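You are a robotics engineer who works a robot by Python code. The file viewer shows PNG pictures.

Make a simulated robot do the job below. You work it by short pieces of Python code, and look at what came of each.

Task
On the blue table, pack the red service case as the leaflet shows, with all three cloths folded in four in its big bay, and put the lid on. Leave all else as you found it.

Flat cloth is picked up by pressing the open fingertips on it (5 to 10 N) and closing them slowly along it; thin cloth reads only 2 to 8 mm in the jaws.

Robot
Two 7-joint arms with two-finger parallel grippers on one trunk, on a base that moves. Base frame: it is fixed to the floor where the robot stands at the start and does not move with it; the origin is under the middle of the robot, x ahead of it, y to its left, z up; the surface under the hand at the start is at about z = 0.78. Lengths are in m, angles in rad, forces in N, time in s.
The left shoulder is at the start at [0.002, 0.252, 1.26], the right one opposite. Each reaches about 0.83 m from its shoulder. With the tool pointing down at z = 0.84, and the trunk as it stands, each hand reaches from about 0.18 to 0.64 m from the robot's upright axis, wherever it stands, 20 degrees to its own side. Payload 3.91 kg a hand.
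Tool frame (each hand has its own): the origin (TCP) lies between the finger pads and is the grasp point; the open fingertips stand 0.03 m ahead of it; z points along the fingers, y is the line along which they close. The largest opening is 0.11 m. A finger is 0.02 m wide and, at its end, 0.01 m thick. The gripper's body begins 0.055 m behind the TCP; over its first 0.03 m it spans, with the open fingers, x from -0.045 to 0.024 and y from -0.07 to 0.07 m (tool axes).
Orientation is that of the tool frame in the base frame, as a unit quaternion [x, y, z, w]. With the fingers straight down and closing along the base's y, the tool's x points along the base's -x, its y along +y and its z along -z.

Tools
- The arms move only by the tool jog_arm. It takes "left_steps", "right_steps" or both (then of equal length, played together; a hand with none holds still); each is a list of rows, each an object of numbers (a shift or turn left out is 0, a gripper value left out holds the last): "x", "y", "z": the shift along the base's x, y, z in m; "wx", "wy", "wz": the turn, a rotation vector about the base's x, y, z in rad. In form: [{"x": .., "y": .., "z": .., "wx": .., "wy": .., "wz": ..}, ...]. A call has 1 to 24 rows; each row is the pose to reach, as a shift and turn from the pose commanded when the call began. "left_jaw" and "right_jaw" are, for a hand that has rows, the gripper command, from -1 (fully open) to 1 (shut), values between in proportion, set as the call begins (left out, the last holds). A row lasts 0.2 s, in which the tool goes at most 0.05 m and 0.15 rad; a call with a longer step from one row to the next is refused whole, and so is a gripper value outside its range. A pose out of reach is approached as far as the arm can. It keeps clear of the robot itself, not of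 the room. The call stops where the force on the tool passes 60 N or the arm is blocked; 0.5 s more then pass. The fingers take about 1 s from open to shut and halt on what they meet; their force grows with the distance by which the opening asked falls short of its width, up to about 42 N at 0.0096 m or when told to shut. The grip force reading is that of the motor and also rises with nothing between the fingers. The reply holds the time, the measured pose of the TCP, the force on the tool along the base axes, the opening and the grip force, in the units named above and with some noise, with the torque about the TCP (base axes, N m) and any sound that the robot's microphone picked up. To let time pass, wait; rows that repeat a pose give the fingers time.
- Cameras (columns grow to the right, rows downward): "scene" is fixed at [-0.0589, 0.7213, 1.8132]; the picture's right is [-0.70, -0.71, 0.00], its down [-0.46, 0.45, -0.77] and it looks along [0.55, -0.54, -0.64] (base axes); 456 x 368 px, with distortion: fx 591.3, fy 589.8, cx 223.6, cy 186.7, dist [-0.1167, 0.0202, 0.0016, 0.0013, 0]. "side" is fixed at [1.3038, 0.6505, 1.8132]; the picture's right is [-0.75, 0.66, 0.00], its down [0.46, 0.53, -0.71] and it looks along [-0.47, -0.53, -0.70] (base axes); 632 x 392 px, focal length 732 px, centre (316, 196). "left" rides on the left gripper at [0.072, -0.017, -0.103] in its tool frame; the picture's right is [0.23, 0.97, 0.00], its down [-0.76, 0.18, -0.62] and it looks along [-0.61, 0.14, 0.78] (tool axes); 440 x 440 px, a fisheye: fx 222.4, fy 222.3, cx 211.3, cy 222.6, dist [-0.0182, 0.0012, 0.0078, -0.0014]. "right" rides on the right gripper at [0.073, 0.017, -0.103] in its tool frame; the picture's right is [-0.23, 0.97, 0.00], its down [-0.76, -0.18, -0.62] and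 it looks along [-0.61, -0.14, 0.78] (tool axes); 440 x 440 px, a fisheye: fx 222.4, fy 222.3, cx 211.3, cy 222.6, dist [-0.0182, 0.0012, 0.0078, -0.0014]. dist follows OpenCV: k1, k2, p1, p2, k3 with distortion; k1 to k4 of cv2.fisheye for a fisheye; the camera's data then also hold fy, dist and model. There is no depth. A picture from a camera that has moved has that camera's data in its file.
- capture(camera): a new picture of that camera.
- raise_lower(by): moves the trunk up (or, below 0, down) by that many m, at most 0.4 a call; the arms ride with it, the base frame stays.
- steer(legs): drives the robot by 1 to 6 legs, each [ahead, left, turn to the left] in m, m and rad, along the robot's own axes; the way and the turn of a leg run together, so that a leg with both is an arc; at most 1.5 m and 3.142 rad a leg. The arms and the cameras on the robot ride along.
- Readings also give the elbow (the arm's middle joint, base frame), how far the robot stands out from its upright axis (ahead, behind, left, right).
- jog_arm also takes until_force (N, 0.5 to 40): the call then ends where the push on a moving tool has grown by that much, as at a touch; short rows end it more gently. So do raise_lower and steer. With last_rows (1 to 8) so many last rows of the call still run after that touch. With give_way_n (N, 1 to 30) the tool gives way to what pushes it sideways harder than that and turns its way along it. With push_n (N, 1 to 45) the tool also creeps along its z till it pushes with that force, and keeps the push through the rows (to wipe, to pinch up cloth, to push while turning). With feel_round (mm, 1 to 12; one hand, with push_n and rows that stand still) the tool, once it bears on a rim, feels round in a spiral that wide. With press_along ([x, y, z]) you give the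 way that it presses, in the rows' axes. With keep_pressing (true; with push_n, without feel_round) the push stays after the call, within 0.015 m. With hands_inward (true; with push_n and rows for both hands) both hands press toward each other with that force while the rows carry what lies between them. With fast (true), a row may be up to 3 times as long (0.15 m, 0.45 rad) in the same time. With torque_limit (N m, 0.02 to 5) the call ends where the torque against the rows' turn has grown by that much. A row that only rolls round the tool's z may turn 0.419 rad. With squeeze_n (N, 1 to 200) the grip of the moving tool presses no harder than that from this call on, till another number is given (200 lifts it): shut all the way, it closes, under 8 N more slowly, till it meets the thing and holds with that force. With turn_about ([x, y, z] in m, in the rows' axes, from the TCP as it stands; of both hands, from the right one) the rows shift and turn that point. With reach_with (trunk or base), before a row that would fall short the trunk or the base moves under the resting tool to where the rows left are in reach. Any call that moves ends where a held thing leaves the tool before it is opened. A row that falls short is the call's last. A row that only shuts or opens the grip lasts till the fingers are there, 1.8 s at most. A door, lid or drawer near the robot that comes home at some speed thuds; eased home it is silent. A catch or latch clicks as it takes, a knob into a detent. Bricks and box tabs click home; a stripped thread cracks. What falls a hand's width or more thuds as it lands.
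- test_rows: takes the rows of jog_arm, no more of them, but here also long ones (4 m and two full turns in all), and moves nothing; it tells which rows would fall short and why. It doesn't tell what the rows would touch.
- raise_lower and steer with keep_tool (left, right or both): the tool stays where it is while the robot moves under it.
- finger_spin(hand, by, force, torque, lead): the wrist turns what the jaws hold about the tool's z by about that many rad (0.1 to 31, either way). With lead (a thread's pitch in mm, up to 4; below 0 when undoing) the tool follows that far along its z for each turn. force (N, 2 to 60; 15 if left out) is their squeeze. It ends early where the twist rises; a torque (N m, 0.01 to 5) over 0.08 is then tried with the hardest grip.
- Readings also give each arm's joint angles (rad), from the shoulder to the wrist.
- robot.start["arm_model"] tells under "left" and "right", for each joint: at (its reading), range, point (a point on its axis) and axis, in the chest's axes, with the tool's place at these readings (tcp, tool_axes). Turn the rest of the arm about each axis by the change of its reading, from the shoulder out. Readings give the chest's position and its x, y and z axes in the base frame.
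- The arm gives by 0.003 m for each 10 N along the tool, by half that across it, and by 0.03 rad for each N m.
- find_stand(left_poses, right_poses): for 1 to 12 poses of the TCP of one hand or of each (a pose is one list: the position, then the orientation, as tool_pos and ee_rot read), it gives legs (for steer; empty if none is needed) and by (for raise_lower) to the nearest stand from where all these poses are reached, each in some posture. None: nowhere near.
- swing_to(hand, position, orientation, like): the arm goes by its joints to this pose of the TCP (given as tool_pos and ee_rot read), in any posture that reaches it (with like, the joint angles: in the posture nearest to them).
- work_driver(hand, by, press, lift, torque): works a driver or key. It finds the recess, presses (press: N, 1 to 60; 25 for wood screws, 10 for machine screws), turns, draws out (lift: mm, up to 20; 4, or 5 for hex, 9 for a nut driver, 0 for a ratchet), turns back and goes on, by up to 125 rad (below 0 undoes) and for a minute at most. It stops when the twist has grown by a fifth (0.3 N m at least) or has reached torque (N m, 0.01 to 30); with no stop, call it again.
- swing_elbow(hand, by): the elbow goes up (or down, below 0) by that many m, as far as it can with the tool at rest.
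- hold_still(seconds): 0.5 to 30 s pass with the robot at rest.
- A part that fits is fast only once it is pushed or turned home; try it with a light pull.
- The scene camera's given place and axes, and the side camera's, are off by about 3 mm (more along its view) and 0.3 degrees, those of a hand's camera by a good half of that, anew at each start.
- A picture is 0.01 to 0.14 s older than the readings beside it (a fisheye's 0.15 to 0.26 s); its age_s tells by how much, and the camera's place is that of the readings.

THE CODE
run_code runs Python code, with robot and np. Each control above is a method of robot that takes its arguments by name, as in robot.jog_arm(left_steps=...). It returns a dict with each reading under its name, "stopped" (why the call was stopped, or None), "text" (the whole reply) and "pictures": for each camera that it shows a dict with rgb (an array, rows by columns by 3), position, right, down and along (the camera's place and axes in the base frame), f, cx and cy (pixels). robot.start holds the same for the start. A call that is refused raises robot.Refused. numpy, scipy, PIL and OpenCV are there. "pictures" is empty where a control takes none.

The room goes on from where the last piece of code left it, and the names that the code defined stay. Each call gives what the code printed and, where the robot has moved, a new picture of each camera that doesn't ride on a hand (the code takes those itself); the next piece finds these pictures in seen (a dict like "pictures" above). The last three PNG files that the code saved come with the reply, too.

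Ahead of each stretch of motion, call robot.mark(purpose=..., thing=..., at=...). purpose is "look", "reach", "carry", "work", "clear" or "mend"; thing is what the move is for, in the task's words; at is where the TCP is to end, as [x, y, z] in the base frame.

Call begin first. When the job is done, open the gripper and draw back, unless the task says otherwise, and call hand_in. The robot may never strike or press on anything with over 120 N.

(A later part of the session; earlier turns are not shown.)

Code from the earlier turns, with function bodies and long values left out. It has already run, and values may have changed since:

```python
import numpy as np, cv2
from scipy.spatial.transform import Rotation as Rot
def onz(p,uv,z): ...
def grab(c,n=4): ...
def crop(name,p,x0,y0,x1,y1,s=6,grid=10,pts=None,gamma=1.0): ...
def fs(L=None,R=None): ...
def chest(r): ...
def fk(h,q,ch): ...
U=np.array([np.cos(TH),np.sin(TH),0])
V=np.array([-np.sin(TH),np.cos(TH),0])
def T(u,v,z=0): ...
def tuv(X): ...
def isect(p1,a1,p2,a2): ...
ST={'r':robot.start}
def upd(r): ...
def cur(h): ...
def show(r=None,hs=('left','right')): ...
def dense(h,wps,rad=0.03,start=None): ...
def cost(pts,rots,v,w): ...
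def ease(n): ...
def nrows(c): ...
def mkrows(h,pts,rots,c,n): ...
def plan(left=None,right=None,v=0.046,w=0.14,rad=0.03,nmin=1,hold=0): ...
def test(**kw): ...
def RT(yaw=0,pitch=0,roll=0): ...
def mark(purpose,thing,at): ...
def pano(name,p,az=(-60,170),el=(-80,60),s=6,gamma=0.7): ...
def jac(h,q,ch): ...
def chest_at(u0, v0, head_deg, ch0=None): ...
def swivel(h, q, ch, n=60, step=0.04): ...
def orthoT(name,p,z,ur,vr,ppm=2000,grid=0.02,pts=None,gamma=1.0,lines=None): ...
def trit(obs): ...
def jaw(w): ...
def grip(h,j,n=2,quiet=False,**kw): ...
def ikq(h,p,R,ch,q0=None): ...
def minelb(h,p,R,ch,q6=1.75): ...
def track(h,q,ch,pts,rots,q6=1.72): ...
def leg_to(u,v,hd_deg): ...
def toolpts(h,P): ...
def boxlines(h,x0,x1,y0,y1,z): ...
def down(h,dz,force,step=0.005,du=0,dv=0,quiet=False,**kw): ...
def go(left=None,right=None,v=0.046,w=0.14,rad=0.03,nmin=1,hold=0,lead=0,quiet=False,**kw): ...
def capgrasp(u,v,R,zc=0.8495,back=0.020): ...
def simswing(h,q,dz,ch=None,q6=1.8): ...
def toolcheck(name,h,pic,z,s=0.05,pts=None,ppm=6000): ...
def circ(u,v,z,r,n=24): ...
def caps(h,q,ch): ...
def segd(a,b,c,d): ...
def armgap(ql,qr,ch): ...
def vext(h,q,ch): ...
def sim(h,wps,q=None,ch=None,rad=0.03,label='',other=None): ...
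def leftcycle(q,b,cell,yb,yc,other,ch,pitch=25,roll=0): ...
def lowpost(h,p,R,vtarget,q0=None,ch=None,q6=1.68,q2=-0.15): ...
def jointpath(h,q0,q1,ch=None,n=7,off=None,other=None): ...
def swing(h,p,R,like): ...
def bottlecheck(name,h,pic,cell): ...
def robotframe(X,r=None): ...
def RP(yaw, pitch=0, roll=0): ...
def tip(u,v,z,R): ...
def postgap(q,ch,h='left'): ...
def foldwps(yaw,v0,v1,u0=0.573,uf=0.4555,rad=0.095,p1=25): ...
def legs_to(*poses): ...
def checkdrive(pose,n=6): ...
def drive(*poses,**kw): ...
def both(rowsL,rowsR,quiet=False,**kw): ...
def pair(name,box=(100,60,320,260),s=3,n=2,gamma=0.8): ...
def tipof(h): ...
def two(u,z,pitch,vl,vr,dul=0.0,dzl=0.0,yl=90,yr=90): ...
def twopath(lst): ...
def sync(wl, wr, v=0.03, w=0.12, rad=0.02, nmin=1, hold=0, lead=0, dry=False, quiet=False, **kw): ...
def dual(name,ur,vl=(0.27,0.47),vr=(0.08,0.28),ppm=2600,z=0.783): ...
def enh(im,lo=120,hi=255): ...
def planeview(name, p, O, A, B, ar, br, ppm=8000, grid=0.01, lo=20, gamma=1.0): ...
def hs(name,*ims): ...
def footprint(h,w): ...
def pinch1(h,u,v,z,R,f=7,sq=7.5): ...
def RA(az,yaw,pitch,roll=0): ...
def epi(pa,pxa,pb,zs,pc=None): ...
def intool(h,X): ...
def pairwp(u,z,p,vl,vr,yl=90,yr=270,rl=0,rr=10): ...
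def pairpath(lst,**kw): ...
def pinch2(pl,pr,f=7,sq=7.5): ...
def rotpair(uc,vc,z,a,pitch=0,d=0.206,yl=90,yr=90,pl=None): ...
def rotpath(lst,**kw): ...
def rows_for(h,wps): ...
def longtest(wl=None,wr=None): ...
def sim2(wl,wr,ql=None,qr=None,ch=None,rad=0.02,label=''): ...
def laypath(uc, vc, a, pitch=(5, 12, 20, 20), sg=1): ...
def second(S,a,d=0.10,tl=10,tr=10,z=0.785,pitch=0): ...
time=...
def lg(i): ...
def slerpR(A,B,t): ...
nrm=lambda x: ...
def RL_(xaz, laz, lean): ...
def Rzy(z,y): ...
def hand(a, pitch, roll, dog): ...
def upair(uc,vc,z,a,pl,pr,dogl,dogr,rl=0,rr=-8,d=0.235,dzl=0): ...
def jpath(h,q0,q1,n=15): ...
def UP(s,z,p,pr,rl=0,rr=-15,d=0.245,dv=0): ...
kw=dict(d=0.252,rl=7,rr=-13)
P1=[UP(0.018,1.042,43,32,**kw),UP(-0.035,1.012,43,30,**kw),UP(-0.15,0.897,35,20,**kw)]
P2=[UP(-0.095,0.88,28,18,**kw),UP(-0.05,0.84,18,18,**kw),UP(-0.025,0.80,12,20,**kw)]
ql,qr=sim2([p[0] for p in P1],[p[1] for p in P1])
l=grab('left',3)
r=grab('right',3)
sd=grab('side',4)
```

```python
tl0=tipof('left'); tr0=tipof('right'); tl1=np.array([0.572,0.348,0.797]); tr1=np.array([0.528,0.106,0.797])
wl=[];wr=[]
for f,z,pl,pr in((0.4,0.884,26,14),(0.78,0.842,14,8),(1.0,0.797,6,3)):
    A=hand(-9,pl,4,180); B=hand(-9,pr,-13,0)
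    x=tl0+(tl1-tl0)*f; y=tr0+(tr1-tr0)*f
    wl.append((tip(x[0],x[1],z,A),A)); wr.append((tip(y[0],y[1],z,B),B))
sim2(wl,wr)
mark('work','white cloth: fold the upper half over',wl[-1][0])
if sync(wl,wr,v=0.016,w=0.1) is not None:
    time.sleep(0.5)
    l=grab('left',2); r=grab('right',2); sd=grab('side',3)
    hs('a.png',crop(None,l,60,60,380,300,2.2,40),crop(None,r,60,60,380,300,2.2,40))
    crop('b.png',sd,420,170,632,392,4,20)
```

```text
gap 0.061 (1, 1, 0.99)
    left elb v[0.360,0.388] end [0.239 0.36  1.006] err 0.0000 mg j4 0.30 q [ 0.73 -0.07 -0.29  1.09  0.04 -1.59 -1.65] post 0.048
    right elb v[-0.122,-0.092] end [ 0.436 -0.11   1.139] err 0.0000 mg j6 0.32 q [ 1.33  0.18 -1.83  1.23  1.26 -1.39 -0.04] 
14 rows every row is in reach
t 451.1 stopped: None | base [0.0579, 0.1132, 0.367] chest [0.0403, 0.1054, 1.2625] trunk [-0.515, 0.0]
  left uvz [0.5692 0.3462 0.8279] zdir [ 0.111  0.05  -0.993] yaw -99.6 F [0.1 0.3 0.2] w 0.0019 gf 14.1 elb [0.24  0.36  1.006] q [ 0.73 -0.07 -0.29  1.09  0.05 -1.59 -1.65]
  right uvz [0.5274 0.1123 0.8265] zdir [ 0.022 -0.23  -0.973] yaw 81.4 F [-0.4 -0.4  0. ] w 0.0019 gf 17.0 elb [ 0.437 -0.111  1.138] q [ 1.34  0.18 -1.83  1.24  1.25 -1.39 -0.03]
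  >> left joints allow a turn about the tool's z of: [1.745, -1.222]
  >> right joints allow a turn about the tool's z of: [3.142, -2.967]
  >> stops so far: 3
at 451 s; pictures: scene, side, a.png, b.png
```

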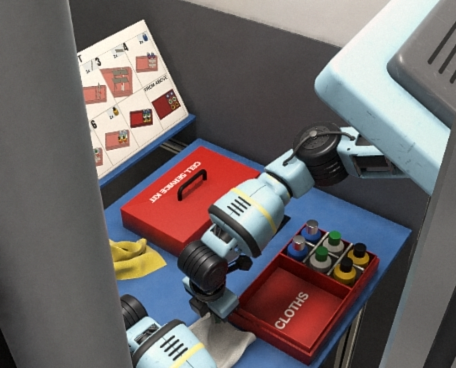

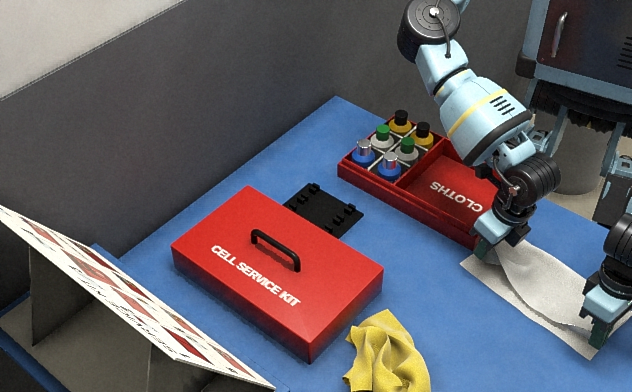

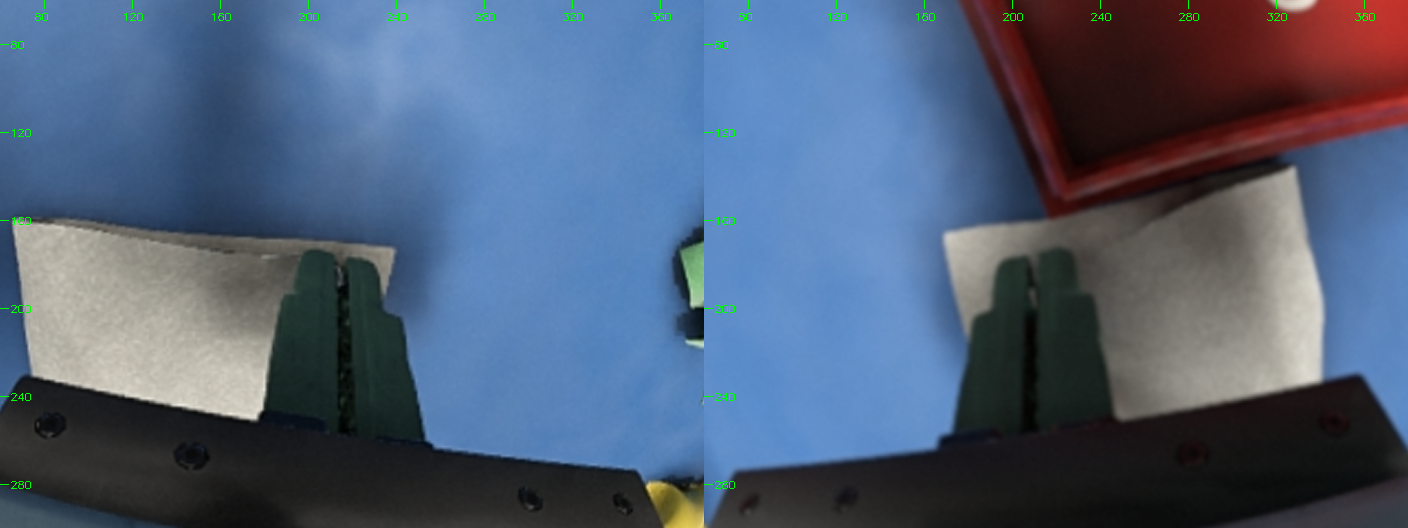

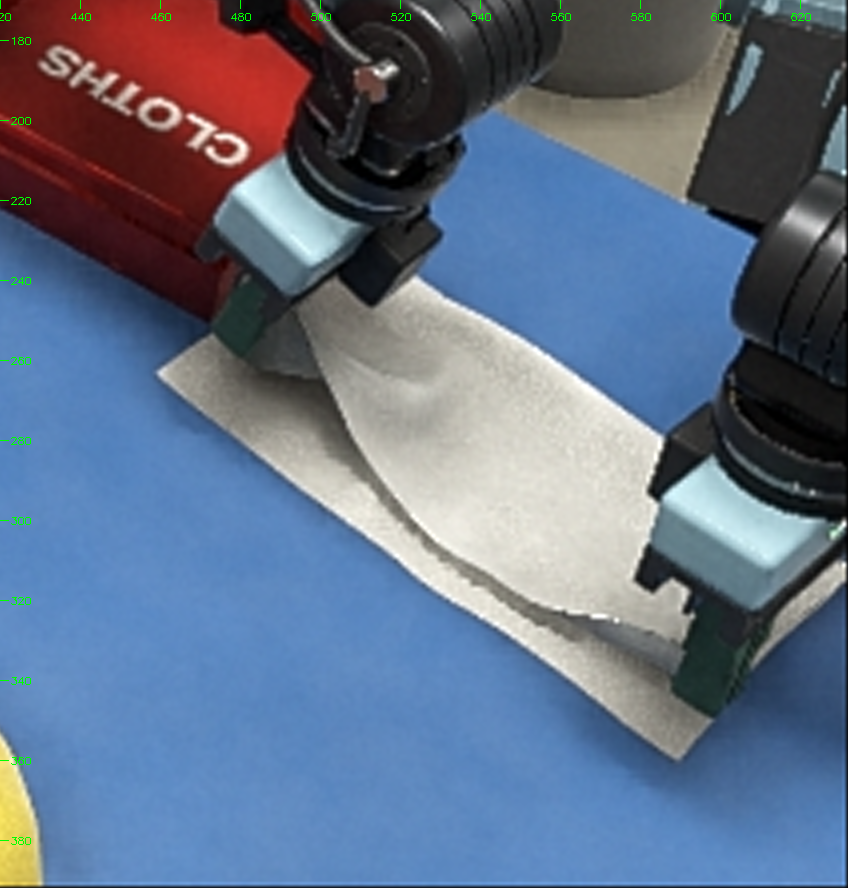

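```python
S=np.array([0.505,0.230]); a=-9
p2=second(S,a,d=0.10,tl=15,tr=5); p1=second(S,a,d=0.13,tl=15,tr=5,z=0.85)
pose=lambda w:[float(x) for x in np.r_[w[0],w[1].as_quat()]]
print(fs([pose(p2[0])],[pose(p2[1])]))
A=hand(-9,8,4,180); B=hand(-9,5,-8,0)
upl=(tip(0.58,0.345,0.86,A),A); upr=(tip(0.545,0.112,0.86,B),B)
ql,qr=sim2([upl],[upr])
for b in[(0.075,0.103,21),(0.12,0.09,21),(0.13,0.08,21),(0.13,0.08,25)]:
    c=chest_at(*b); print(b)
    ql2,qr2=sim2([p1[0],p2[0]],[p1[1],p2[1]],ql,qr,ch=c)
```

```text
legs: []
by: -0.2
 gap 0.063 (1, 1, 0.0)
    left elb v[0.361,0.362] end [0.247 0.362 1.012] err 0.0000 mg j6 0.27 q [ 0.76 -0.07 -0.29  1.25  0.06 -1.74 -1.65] post 0.084
    right elb v[-0.137,-0.112] end [ 0.45  -0.137  1.172] err 0.0000 mg j2 0.58 q [ 1.44  0.27 -1.77  1.4   1.28 -1.41 -0.01] 
(0.075, 0.103, 21)
 gap 0.031 (1, 1, 0.26)
    left elb v[0.225,0.362] end [0.094 0.232 0.955] err 0.0081 mg j2 -0.02 q [ 0.17 -0.38 -0.18  1.69 -0.31 -1.55 -0.23] post 0.084
    right elb v[-0.137,-0.006] end [ 0.4   -0.006  1.125] err 0.0000 mg j2 0.25 q [ 1.28 -0.15 -1.73  0.59  1.5  -1.22 -2.  ] 
(0.12, 0.09, 21)
 gap 0.033 (1, 1, 0.17)
    left elb v[0.202,0.349] end [0.096 0.211 0.952] err 0.0097 mg j2 -0.02 q [ 0.03 -0.38 -0.17  1.86 -0.32 -1.56 -0.31] post 0.099
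    right elb v[-0.150,-0.039] end [ 0.454 -0.039  1.125] err 0.0000 mg j2 0.31 q [ 1.29 -0.09 -1.78  0.86  1.45 -1.2  -1.78] 
(0.13, 0.08, 21)
 gap 0.033 (1, 1, 0.17)
    left elb v[0.190,0.339] end [0.098 0.199 0.951] err 0.0097 mg j2 -0.02 q [-0.   -0.38 -0.15  1.9  -0.31 -1.56 -0.34] post 0.110
    right elb v[-0.160,-0.042] end [ 0.461 -0.042  1.124] err 0.0000 mg j2 0.29 q [ 1.28 -0.11 -1.78  0.87  1.44 -1.2  -1.75] 
(0.13, 0.08, 25)
 gap 0.033 (5, 5, 0.98)
    left elb v[0.190,0.351] end [0.098 0.198 0.952] err 0.0097 mg j2 -0.02 q [ 0.03 -0.38 -0.2   1.85 -0.31 -1.56 -0.35] post 0.112
    right elb v[-0.133,-0.050] end [ 0.484 -0.05   1.126] err 0.0000 mg j2 0.40 q [ 1.3  -0.01 -1.79  0.98  1.43 -1.19 -1.66]
at 451 s; pictures: scene, side
```

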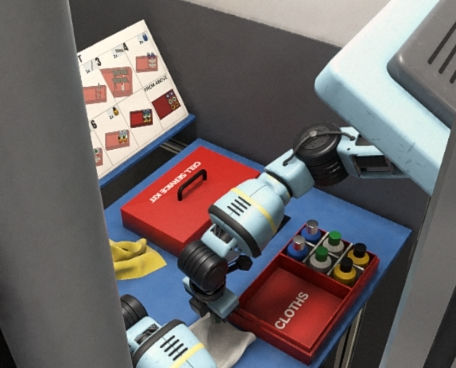

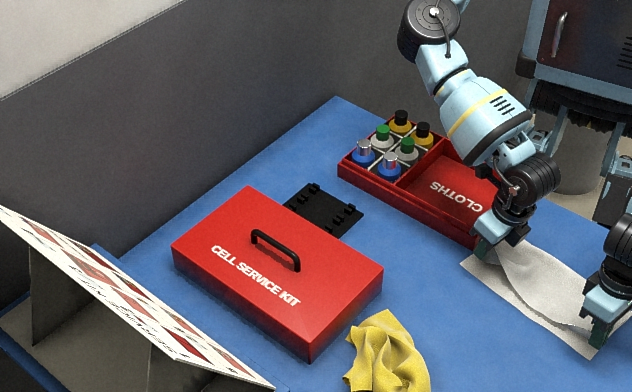

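```python
mark('clear','white cloth: let go of the corners',upl[0])
pl_,Rl_=cur('left'); pr_,Rr_=cur('right'); nn=T(0.988,-0.156,0)
go(left=[(pl_+nn*0.012+np.array([0,0,0.002]),Rl_)],right=[(pr_+nn*0.014+np.array([0,0,0.002]),Rr_)],nmin=3,left_jaw=jaw(0.036),right_jaw=jaw(0.04),quiet=True)
A1=slerpR(A,p1[0][1],0.5); B1=slerpR(B,p1[1][1],0.5)
hv=second(S,a,d=0.15,tl=15,tr=5,z=0.875)
wl=[(tip(0.588,0.345,0.85,A),A),(tip(0.51,0.335,0.885,A1),A1),hv[0]]; wr=[(tip(0.555,0.11,0.85,B),B),(tip(0.575,0.15,0.885,B1),B1),hv[1]]
sim2(wl,wr); longtest(wl+[p2[0]],wr+[p2[1]])
```

```text
gap 0.063 (1, 1, 0.0)
    left elb v[0.217,0.360] end [0.094 0.217 0.961] err 0.0096 mg j2 -0.02 q [ 0.16 -0.42 -0.22  1.98 -0.39 -1.82 -0.31] post 0.085
    right elb v[-0.131,-0.031] end [ 0.43  -0.031  1.173] err 0.0000 mg j2 0.34 q [ 1.43 -0.06 -1.68  0.78  1.54 -1.35 -1.93] 
TEST: every row is in reach
at 452 s; pictures: scene, side
```

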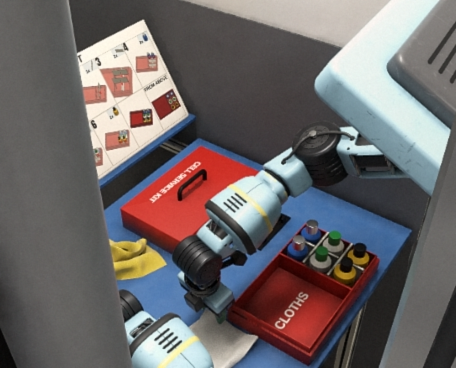

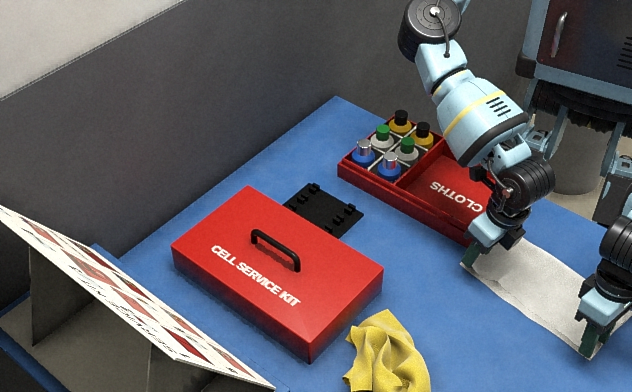

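```python
mark('reach','white cloth: middle of the strip',hv[0][0])
if sync(wl,wr,v=0.03,w=0.14) is not None:
    time.sleep(0.5)
    l=grab('left',3); r=grab('right',3); sd=grab('side',3)
    hs('a.png',crop(None,l,0,0,440,440,1.6,40),crop(None,r,0,0,440,440,1.6,40))
    hs('b.png',orthoT(None,l,0.784,(0.37,0.64),(0.05,0.42),1900,0.02),orthoT(None,r,0.784,(0.37,0.64),(0.05,0.42),1900,0.02))
    crop('c.png',sd,420,170,632,392,4,20)
```

```text
17 rows every row is in reach
t 457.8 stopped: None | base [0.0579, 0.1132, 0.367] chest [0.0399, 0.1053, 1.2628] trunk [-0.515, 0.0]
  left uvz [0.4225 0.2429 0.9037] zdir [ 0.257 -0.04  -0.966] yaw -8.8 F [0.4 0.3 0. ] w 0.0357 gf 0.1 elb [0.22  0.516 1.049] q [ 0.91  0.46 -1.25  1.98  0.69 -1.6   0.95]
  right uvz [0.5816 0.2176 0.9051] zdir [-0.087  0.01  -0.996] yaw 171.4 F [-0.4 -0.4  0.1] w 0.0397 gf 0.0 elb [ 0.429 -0.03   1.173] q [ 1.43 -0.06 -1.68  0.77  1.53 -1.36 -1.94]
  >> left joints allow a turn about the tool's z of: [4.712, -2.793]
  >> right joints allow a turn about the tool's z of: [4.887, -1.047]
  >> stops so far: 3
at 458 s; pictures: scene, side, a.png, b.png, c.png
```

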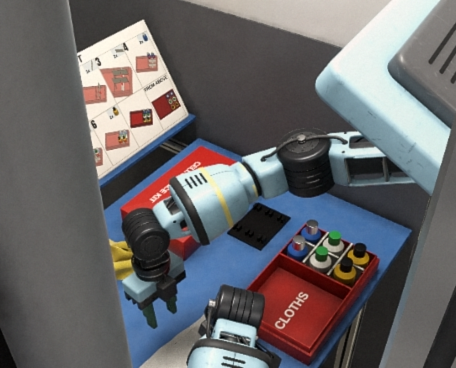

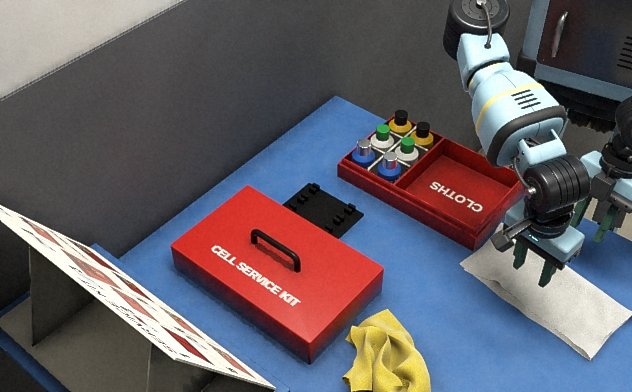

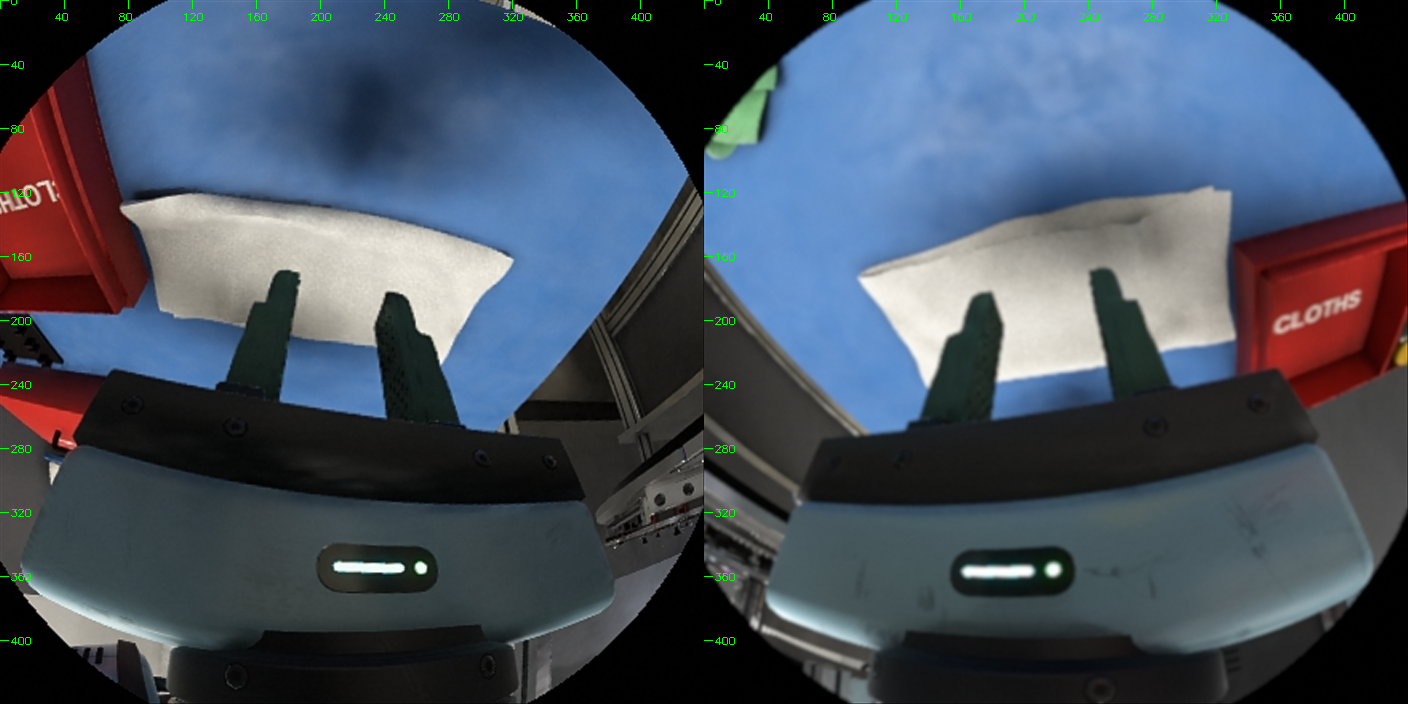

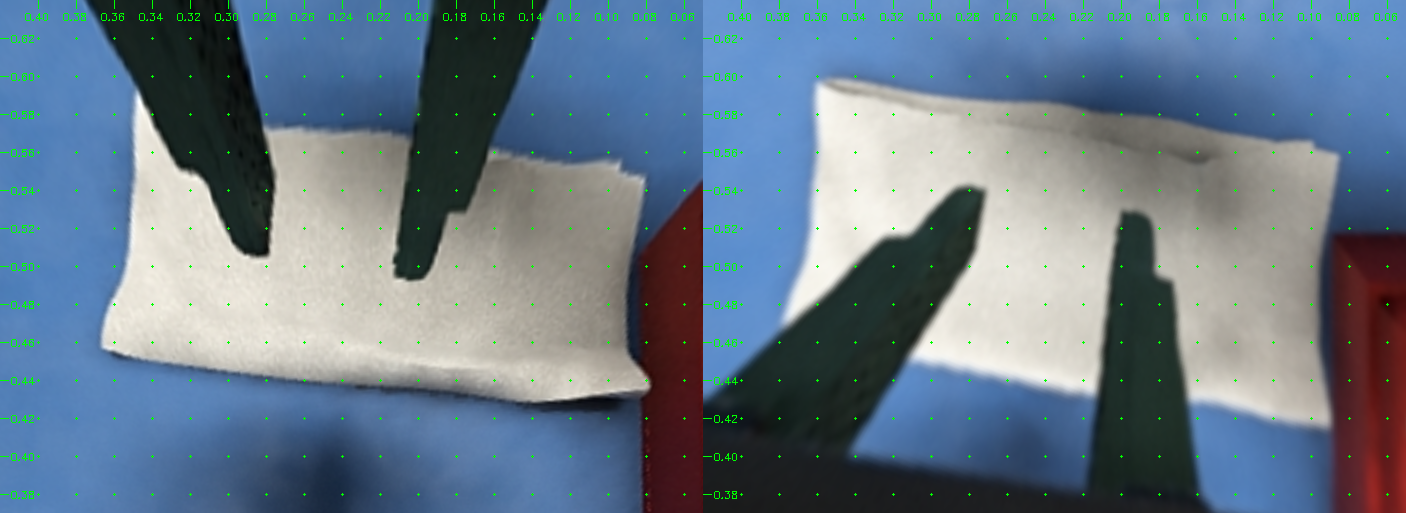

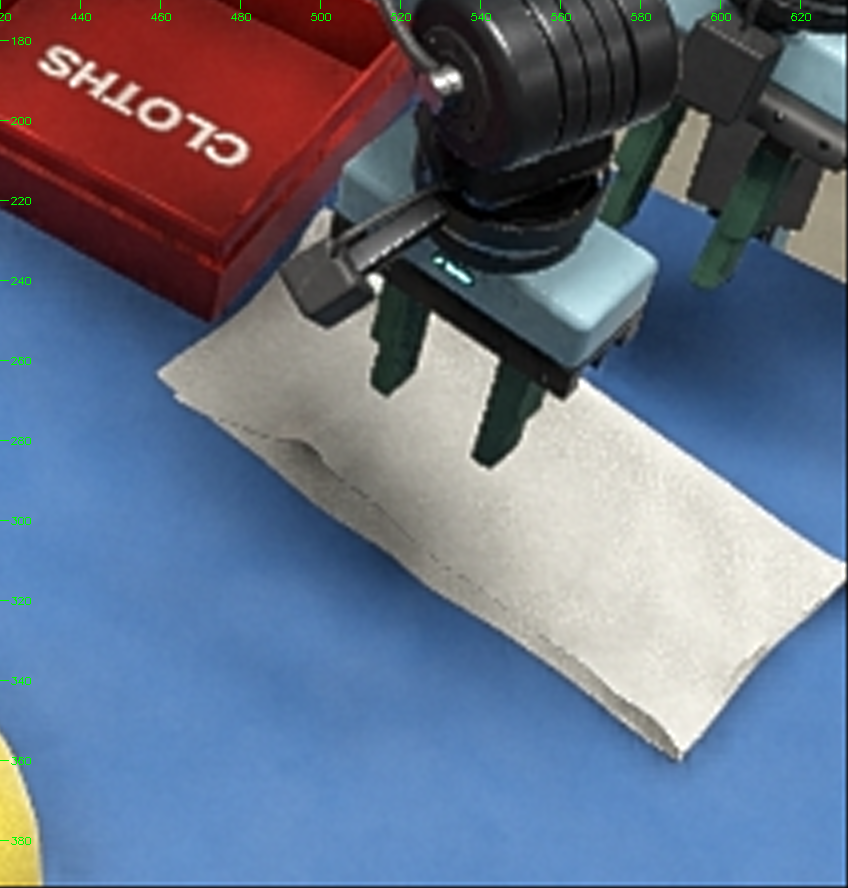

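```python
ch=chest(ST['r']); q=ST['r']['left_joint angles']
for s in swivel('left',q,ch,n=50)[::5]: print(np.round(s[0],2),np.round(s[1],3))
mark('reach','white cloth: middle of the strip',cur('left')[0])
r=upd(robot.swing_elbow(hand='left',by=-0.06)); show(r,['left'])
```

```text
[ 1.91  0.19 -2.41  1.98  1.07 -0.74  1.66] [0.335 0.458 1.312]
[ 1.83  0.27 -2.31  1.98  1.06 -0.85  1.58] [0.329 0.481 1.288]
[ 1.74  0.34 -2.2   1.98  1.04 -0.95  1.51] [0.321 0.5   1.261]
[ 1.65  0.39 -2.09  1.98  1.01 -1.04  1.44] [0.312 0.515 1.234]
[ 1.55  0.44 -1.97  1.98  0.98 -1.14  1.37] [0.301 0.526 1.206]
[ 1.44  0.47 -1.85  1.98  0.94 -1.22  1.3 ] [0.289 0.533 1.178]
[ 1.34  0.5  -1.73  1.98  0.9  -1.31  1.24] [0.277 0.537 1.151]
[ 1.23  0.51 -1.61  1.98  0.85 -1.39  1.17] [0.263 0.537 1.124]
[ 1.12  0.5  -1.49  1.98  0.8  -1.46  1.1 ] [0.25  0.533 1.098]
[ 1.01  0.49 -1.37  1.98  0.75 -1.53  1.03] [0.235 0.526 1.073]
[ 0.91  0.46 -1.25  1.98  0.69 -1.6   0.95] [0.221 0.516 1.049]
[ 0.81  0.43 -1.13  1.98  0.62 -1.67  0.87] [0.206 0.503 1.027]
[ 0.71  0.38 -1.02  1.98  0.55 -1.72  0.78] [0.191 0.486 1.006]
[ 0.63  0.32 -0.92  1.98  0.47 -1.78  0.68] [0.176 0.466 0.987]
[ 0.55  0.26 -0.82  1.98  0.38 -1.82  0.58] [0.162 0.443 0.971]
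[ 0.47  0.19 -0.73  1.98  0.29 -1.86  0.47] [0.148 0.417 0.958]
[ 0.41  0.11 -0.64  1.98  0.19 -1.88  0.36] [0.136 0.39  0.948]
[ 0.35  0.02 -0.56  1.98  0.09 -1.9   0.25] [0.125 0.361 0.942]
[ 0.3  -0.07 -0.49  1.98 -0.01 -1.9   0.13] [0.115 0.331 0.939]
[ 0.25 -0.16 -0.42  1.98 -0.11 -1.9   0.02] [0.107 0.3   0.94 ]
[ 0.21 -0.25 -0.35  1.98 -0.21 -1.88 -0.1 ] [0.1   0.269 0.945]
t 458.8 stopped: None | base [0.0579, 0.1132, 0.367] chest [0.0395, 0.1049, 1.2633] trunk [-0.515, 0.0]
  left uvz [0.4236 0.2431 0.9036] zdir [ 0.258 -0.043 -0.965] yaw -8.9 F [0.2 0.2 0.1] w 0.0357 gf 0.1 elb [0.181 0.473 0.994] q [ 0.66  0.35 -0.95  1.97  0.5  -1.75  0.71]
  >> stops so far: 3
at 459 s; pictures: scene, side
```

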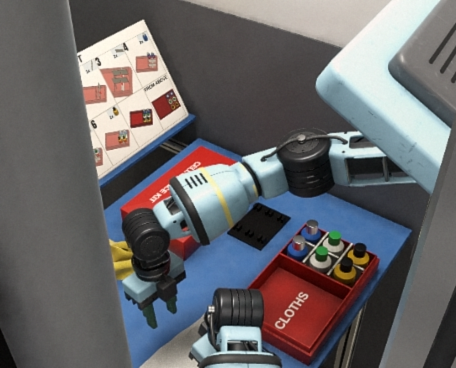

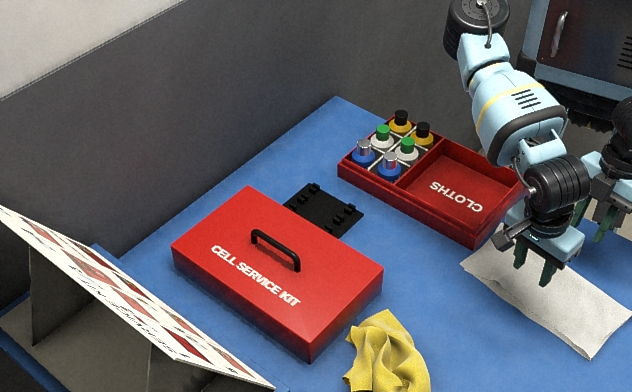

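```python
def H2(az,side,tilt,lean):
    # hands one behind the other: left near (camera toward the robot), right far; tilt = top outward, lean = fingers toward the left (+) or right (-)
    return RA(az+90,-90 if side=='left' else 90,0,0) if False else Rot.from_euler('z',np.radians(az))*Rot.from_rotvec(U*np.radians(lean))*Rot.from_rotvec(-V*np.radians(tilt if side=='left' else -tilt))*RT(0 if side=='left' else 180)
OFF=np.array([-0.007,-0.007])   # left arm's frame minus right arm's
def P2(uc,vc,z,az,ll,lr,d=0.088,tl=16,tr=4):
    e=np.array([np.cos(np.radians(az)),np.sin(np.radians(az))])*d/2
    A=H2(az,'left',tl,ll); B=H2(az,'right',tr,lr)
    return (tip(uc-e[0]+OFF[0],vc-e[1]+OFF[1],z,A),A),(tip(uc+e[0],vc+e[1],z,B),B)
def simq(wl,wr,ql=None,qr=None,ch=None):
    ch=ch or chest(ST['r']); ql=ST['r']['left_joint angles'] if ql is None else ql; qr=ST['r']['right_joint angles'] if qr is None else qr
    for a_,b_ in zip(wl,wr):
        out=[]
        for h,w,q in(('left',a_,ql),('right',b_,qr)):
            tcp,Rt,P_,_=fk(h,q,ch); pts,rots=dense(h,[w],start=(tcp,Rot.from_matrix(Rt))); o=track(h,q,ch,pts[::2],rots[::2]); o+=track(h,o[-1][0],ch,pts[-1:],rots[-1:]); out.append(o[-1])
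        ql,qr=out[0][0],out[1][0]
        print('L',np.round(ql,2),np.round(tuv(out[0][1]),2),'%.3f'%out[0][2],'| R',np.round(qr,2),np.round(tuv(out[1][1]),2),'%.3f'%out[1][2],'gap %.3f'%armgap(ql,qr,ch))
    return ql,qr
Sx=(0.5075,0.2345)
seq=[P2(*Sx,0.785,-8,0,0),P2(0.50,0.225,0.87,-8,-18,0),P2(0.475,0.16,0.945,-4,-28,-5),P2(0.425,0.0,0.945,0,-28,-10),P2(0.418,-0.075,0.90,0,-25,-10),P2(0.418,-0.04,0.878,0,-22,-12),P2(0.418,0.03,0.805,0,-20,-15)]
simq([s[0] for s in seq],[s[1] for s in seq]); longtest([s[0] for s in seq],[s[1] for s in seq])
```

```text
L [ 0.61  0.29 -1.02  1.69  0.4  -1.48  0.66] [0.17 0.45 0.98] 0.000 | R [ 1.27 -0.17 -1.73  0.59  1.47 -1.21 -1.99] [ 0.4  -0.    1.13] 0.000 gap 0.028
L [ 0.6   0.37 -0.81  1.89  0.73 -1.51  0.64] [0.16 0.48 0.99] 0.000 | R [ 1.43  0.01 -1.71  1.01  1.49 -1.33 -1.77] [ 0.44 -0.05  1.17] 0.000 gap 0.028
L [ 0.6   0.26 -0.77  2.06  0.76 -1.62  0.88] [0.18 0.45 0.98] 0.000 | R [ 1.57  0.22 -1.7   1.4   1.54 -1.5  -1.67] [ 0.46 -0.12  1.22] 0.000 gap 0.028
L [ 0.56 -0.1  -1.08  1.96  0.39 -1.65  1.17] [0.19 0.32 0.97] 0.000 | R [ 1.61  0.64 -1.78  1.93  1.48 -1.53 -1.62] [ 0.44 -0.26  1.23] 0.000 gap 0.029
L [ 0.55 -0.26 -1.22  1.67  0.26 -1.53  1.21] [0.18 0.27 0.98] 0.000 | R [ 1.54  0.84 -1.86  2.01  1.35 -1.44 -1.71] [ 0.41 -0.32  1.22] 0.000 gap 0.029
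L [ 0.54 -0.17 -1.22  1.72  0.27 -1.54  1.19] [0.18 0.29 0.97] 0.000 | R [ 1.5   0.7  -1.87  1.92  1.34 -1.45 -1.65] [ 0.43 -0.28  1.2 ] 0.000 gap 0.029
L [ 0.48  0.03 -1.21  1.74  0.28 -1.39  1.12] [0.15 0.36 0.95] 0.000 | R [ 1.37  0.41 -1.9   1.62  1.29 -1.41 -1.61] [ 0.44 -0.19  1.15] 0.000 gap 0.029
TEST: every row is in reach
at 459 s; pictures: scene, side
```

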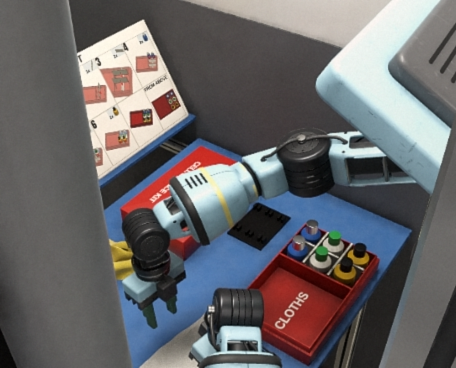

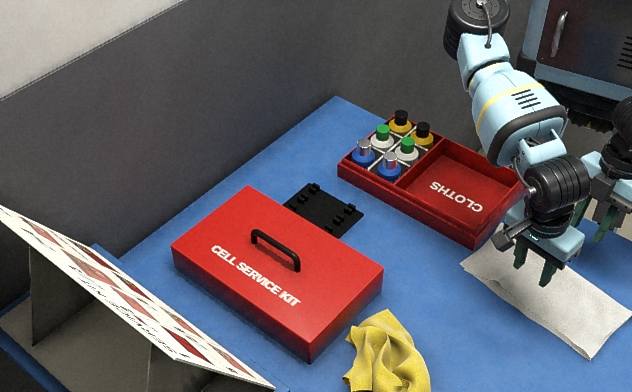

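```python
p2=P2(*Sx,0.797,-8,0,0)
mark('reach','white cloth: middle of the strip',p2[0][0])
if sync([p2[0]],[p2[1]],v=0.025,left_jaw=jaw(0.062),right_jaw=jaw(0.062)) is not None:
    time.sleep(0.4)
    l=grab('left',3); r=grab('right',3); sd=grab('side',3)
    hs('b.png',orthoT(None,l,0.785,(0.39,0.62),(0.06,0.40),2000,0.02,lines=footprint('left',0.062)),orthoT(None,r,0.785,(0.39,0.62),(0.06,0.40),2000,0.02,lines=footprint('right',0.062)))
    hs('a.png',crop(None,l,0,40,440,320,1.6,40),crop(None,r,0,40,440,320,1.6,40))
```

```text
5 rows every row is in reach
t 460.3 stopped: None | base [0.0579, 0.1132, 0.367] chest [0.0397, 0.1052, 1.2633] trunk [-0.515, 0.0]
  left uvz [0.4484 0.235  0.8261] zdir [ 0.277 -0.033 -0.96 ] yaw -7.8 F [ 0.2 -0.1  0.4] w 0.0617 gf 0.0 elb [0.174 0.454 0.983] q [ 0.61  0.3  -1.01  1.72  0.4  -1.52  0.67]
  right uvz [0.5531 0.2277 0.8264] zdir [-0.071  0.011 -0.997] yaw 171.7 F [-0.4 -0.3 -0.1] w 0.0617 gf 0.0 elb [ 0.403 -0.011  1.129] q [ 1.28 -0.14 -1.7   0.66  1.44 -1.24 -1.95]
  >> left joints allow a turn about the tool's z of: [4.712, -1.92]
  >> right joints allow a turn about the tool's z of: [4.887, -1.047]
  >> stops so far: 3
at 460 s; pictures: scene, side, b.png, a.png
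```

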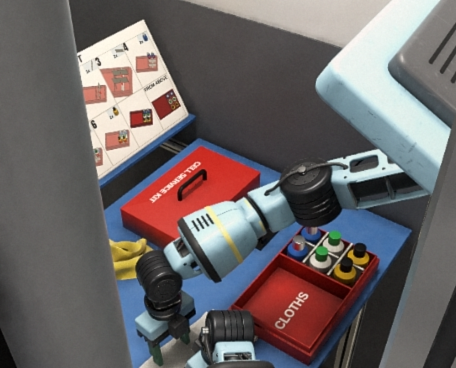

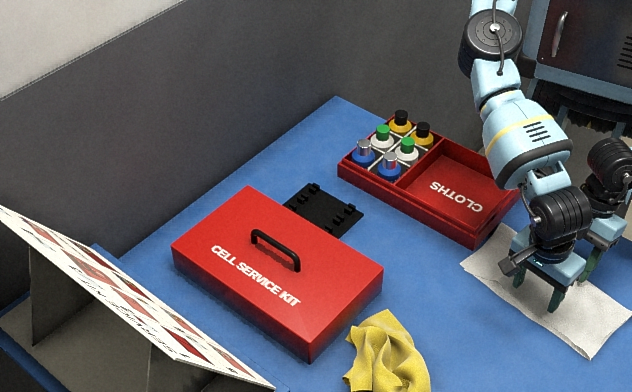

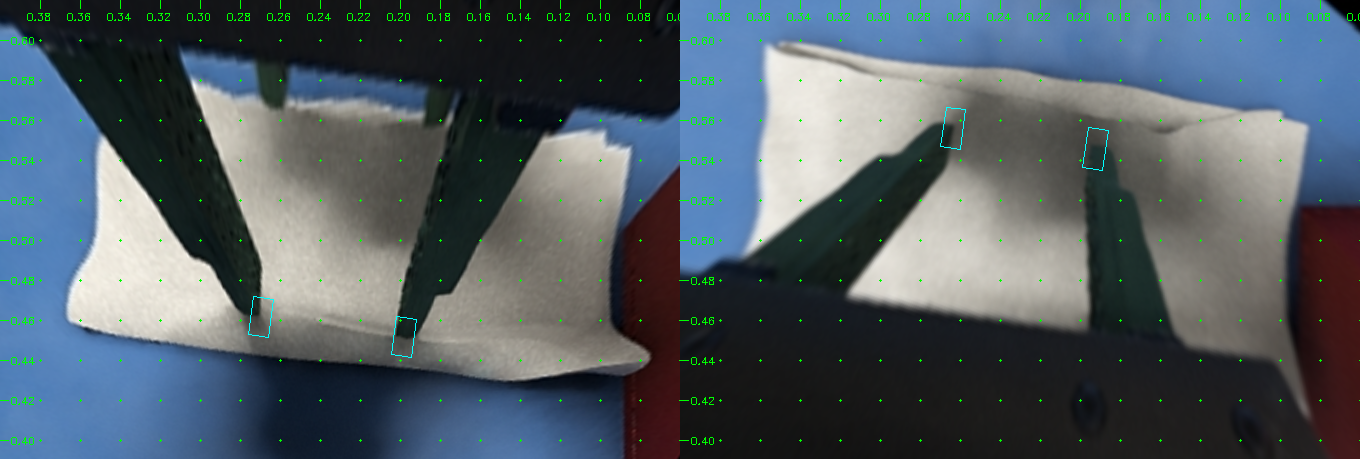

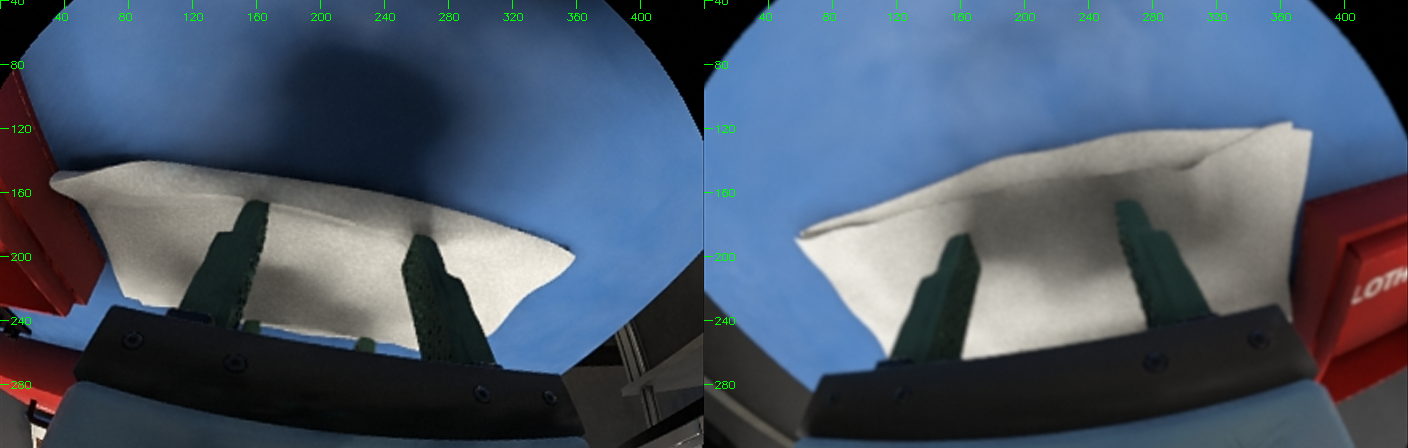

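```python
pL=P2(Sx[0]-0.002,Sx[1]-0.005,0.788,-8,0,0)[0]; pR=P2(Sx[0],Sx[1]-0.002,0.786,-8,0,0)[1]
mark('work','white cloth: pinch the strip at its middle',pL[0])
pinch2(pL,pR,f=6.5,sq=7.5)
l=grab('left',3); r=grab('right',3); sd=grab('side',3)
hs('a.png',crop(None,l,0,40,440,320,1.6,40),crop(None,r,0,40,440,320,1.6,40))
crop('c.png',sd,420,170,632,392,4,20)
```

```text
pressed [0.4564 0.2277 0.7838] [0.5516 0.2273 0.7817] 7.3 11.2
t 466.9 stopped: None | base [0.0579, 0.1132, 0.367] chest [0.0388, 0.1046, 1.2632] trunk [-0.515, 0.0]
  left uvz [0.449 0.229 0.813] zdir [ 0.278 -0.04  -0.96 ] yaw -8.1 F [-0.9  0.8  8.7] w 0.0031 gf 9.6 elb [0.173 0.448 0.979] q [ 0.6   0.28 -1.02  1.68  0.39 -1.48  0.66]
  right uvz [0.5532 0.227  0.8117] zdir [-0.065  0.01  -0.998] yaw 172.2 F [ 0.1 -0.3  6.5] w 0.0025 gf 10.1 elb [ 0.395 -0.001  1.121] q [ 1.25 -0.17 -1.7   0.58  1.43 -1.22 -2.  ]
  >> left joints allow a turn about the tool's z of: [4.712, -1.745]
  >> right joints allow a turn about the tool's z of: [5.061, -0.873]
  >> stops so far: 3
at 467 s; pictures: scene, side, a.png, c.png
```

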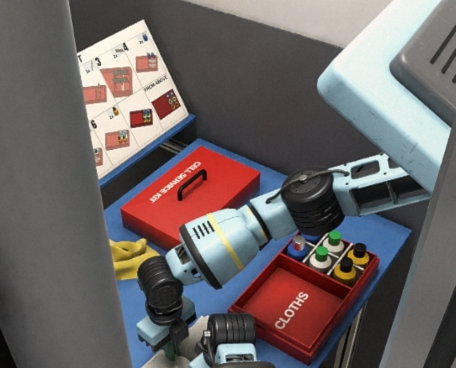

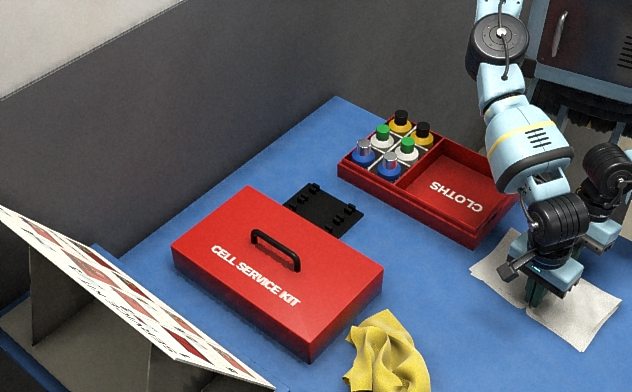

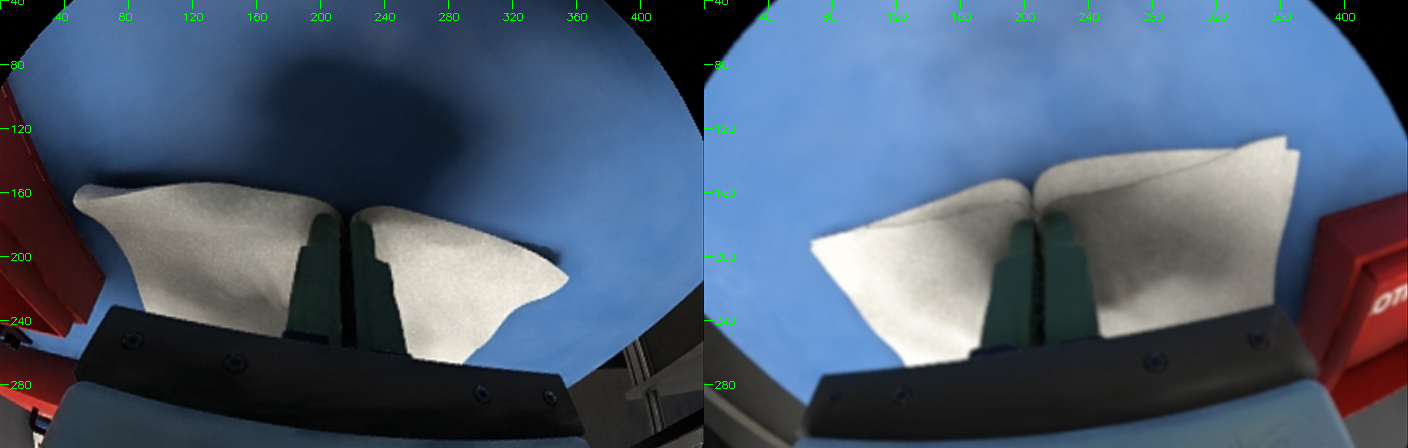

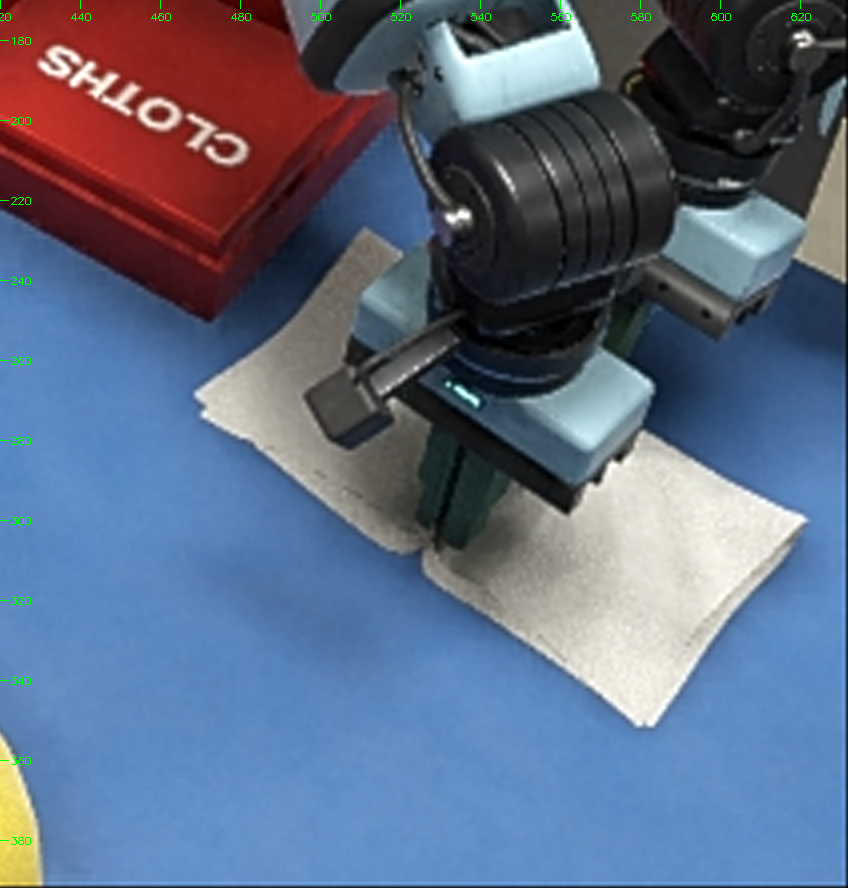

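```python
seq=[P2(0.503,0.215,0.86,-7,-12,0),P2(0.475,0.15,0.952,-3,-26,-5),P2(0.425,-0.01,0.952,0,-26,-14),P2(0.416,-0.055,0.935,0,-25,-17)]
simq([s[0] for s in seq],[s[1] for s in seq])
mark('carry','white cloth folded in four, to the big bay',seq[-1][1][0])
if sync([s[0] for s in seq],[s[1] for s in seq],v=0.024,w=0.1,left_jaw=1.0,right_jaw=1.0,squeeze_n=15) is not None:
    time.sleep(1.5)
    l=grab('left',3); r=grab('right',3); sd=grab('side',4); sc=grab('scene',4)
    hs('a.png',crop(None,l,0,40,440,320,1.6,40),crop(None,r,0,40,440,320,1.6,40))
    hs('c.png',crop(None,sd,380,70,540,250,4,20),crop(None,sc,220,200,380,368,4,20))
```

```text
L [ 0.61  0.31 -0.87  1.86  0.6  -1.57  0.69] [0.17 0.46 0.99] 0.000 | R [ 1.39  0.03 -1.67  1.01  1.44 -1.34 -1.81] [ 0.43 -0.06  1.16] 0.000 gap 0.028
L [ 0.6   0.2  -0.78  2.06  0.69 -1.69  0.9 ] [0.18 0.43 0.98] 0.000 | R [ 1.55  0.25 -1.65  1.44  1.51 -1.54 -1.68] [ 0.46 -0.13  1.21] 0.000 gap 0.028
L [ 0.58 -0.15 -1.09  1.92  0.36 -1.7   1.17] [0.19 0.31 0.98] 0.000 | R [ 1.59  0.63 -1.75  1.92  1.47 -1.63 -1.62] [ 0.44 -0.26  1.23] 0.000 gap 0.029
L [ 0.56 -0.24 -1.17  1.79  0.29 -1.65  1.21] [0.19 0.27 0.98] 0.000 | R [ 1.57  0.73 -1.8   1.99  1.42 -1.63 -1.63] [ 0.43 -0.29  1.22] 0.000 gap 0.029
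19 rows every row is in reach
t 471.7 stopped: None | base [0.0579, 0.1132, 0.367] chest [0.0397, 0.1052, 1.2631] trunk [-0.515, 0.0]
  left uvz [ 0.3562 -0.0495  0.957 ] zdir [ 0.266 -0.408 -0.874] yaw -0.3 F [0.  0.3 0.2] w 0.0028 gf 15.6 elb [0.235 0.305 1.006] q [ 0.75 -0.17 -1.31  1.79  0.46 -1.56  1.4 ]
  right uvz [ 0.4615 -0.0474  0.9598] zdir [-0.073 -0.293 -0.953] yaw 179.9 F [-0.5 -0.3 -0.1] w 0.0025 gf 15.7 elb [ 0.427 -0.286  1.219] q [ 1.56  0.73 -1.79  1.99  1.4  -1.64 -1.63]
  >> left joints allow a turn about the tool's z of: [3.84, 0.0]
  >> right joints allow a turn about the tool's z of: [4.712, -1.396]
  >> stops so far: 3
at 473 s; pictures: scene, side, a.png, c.png
```

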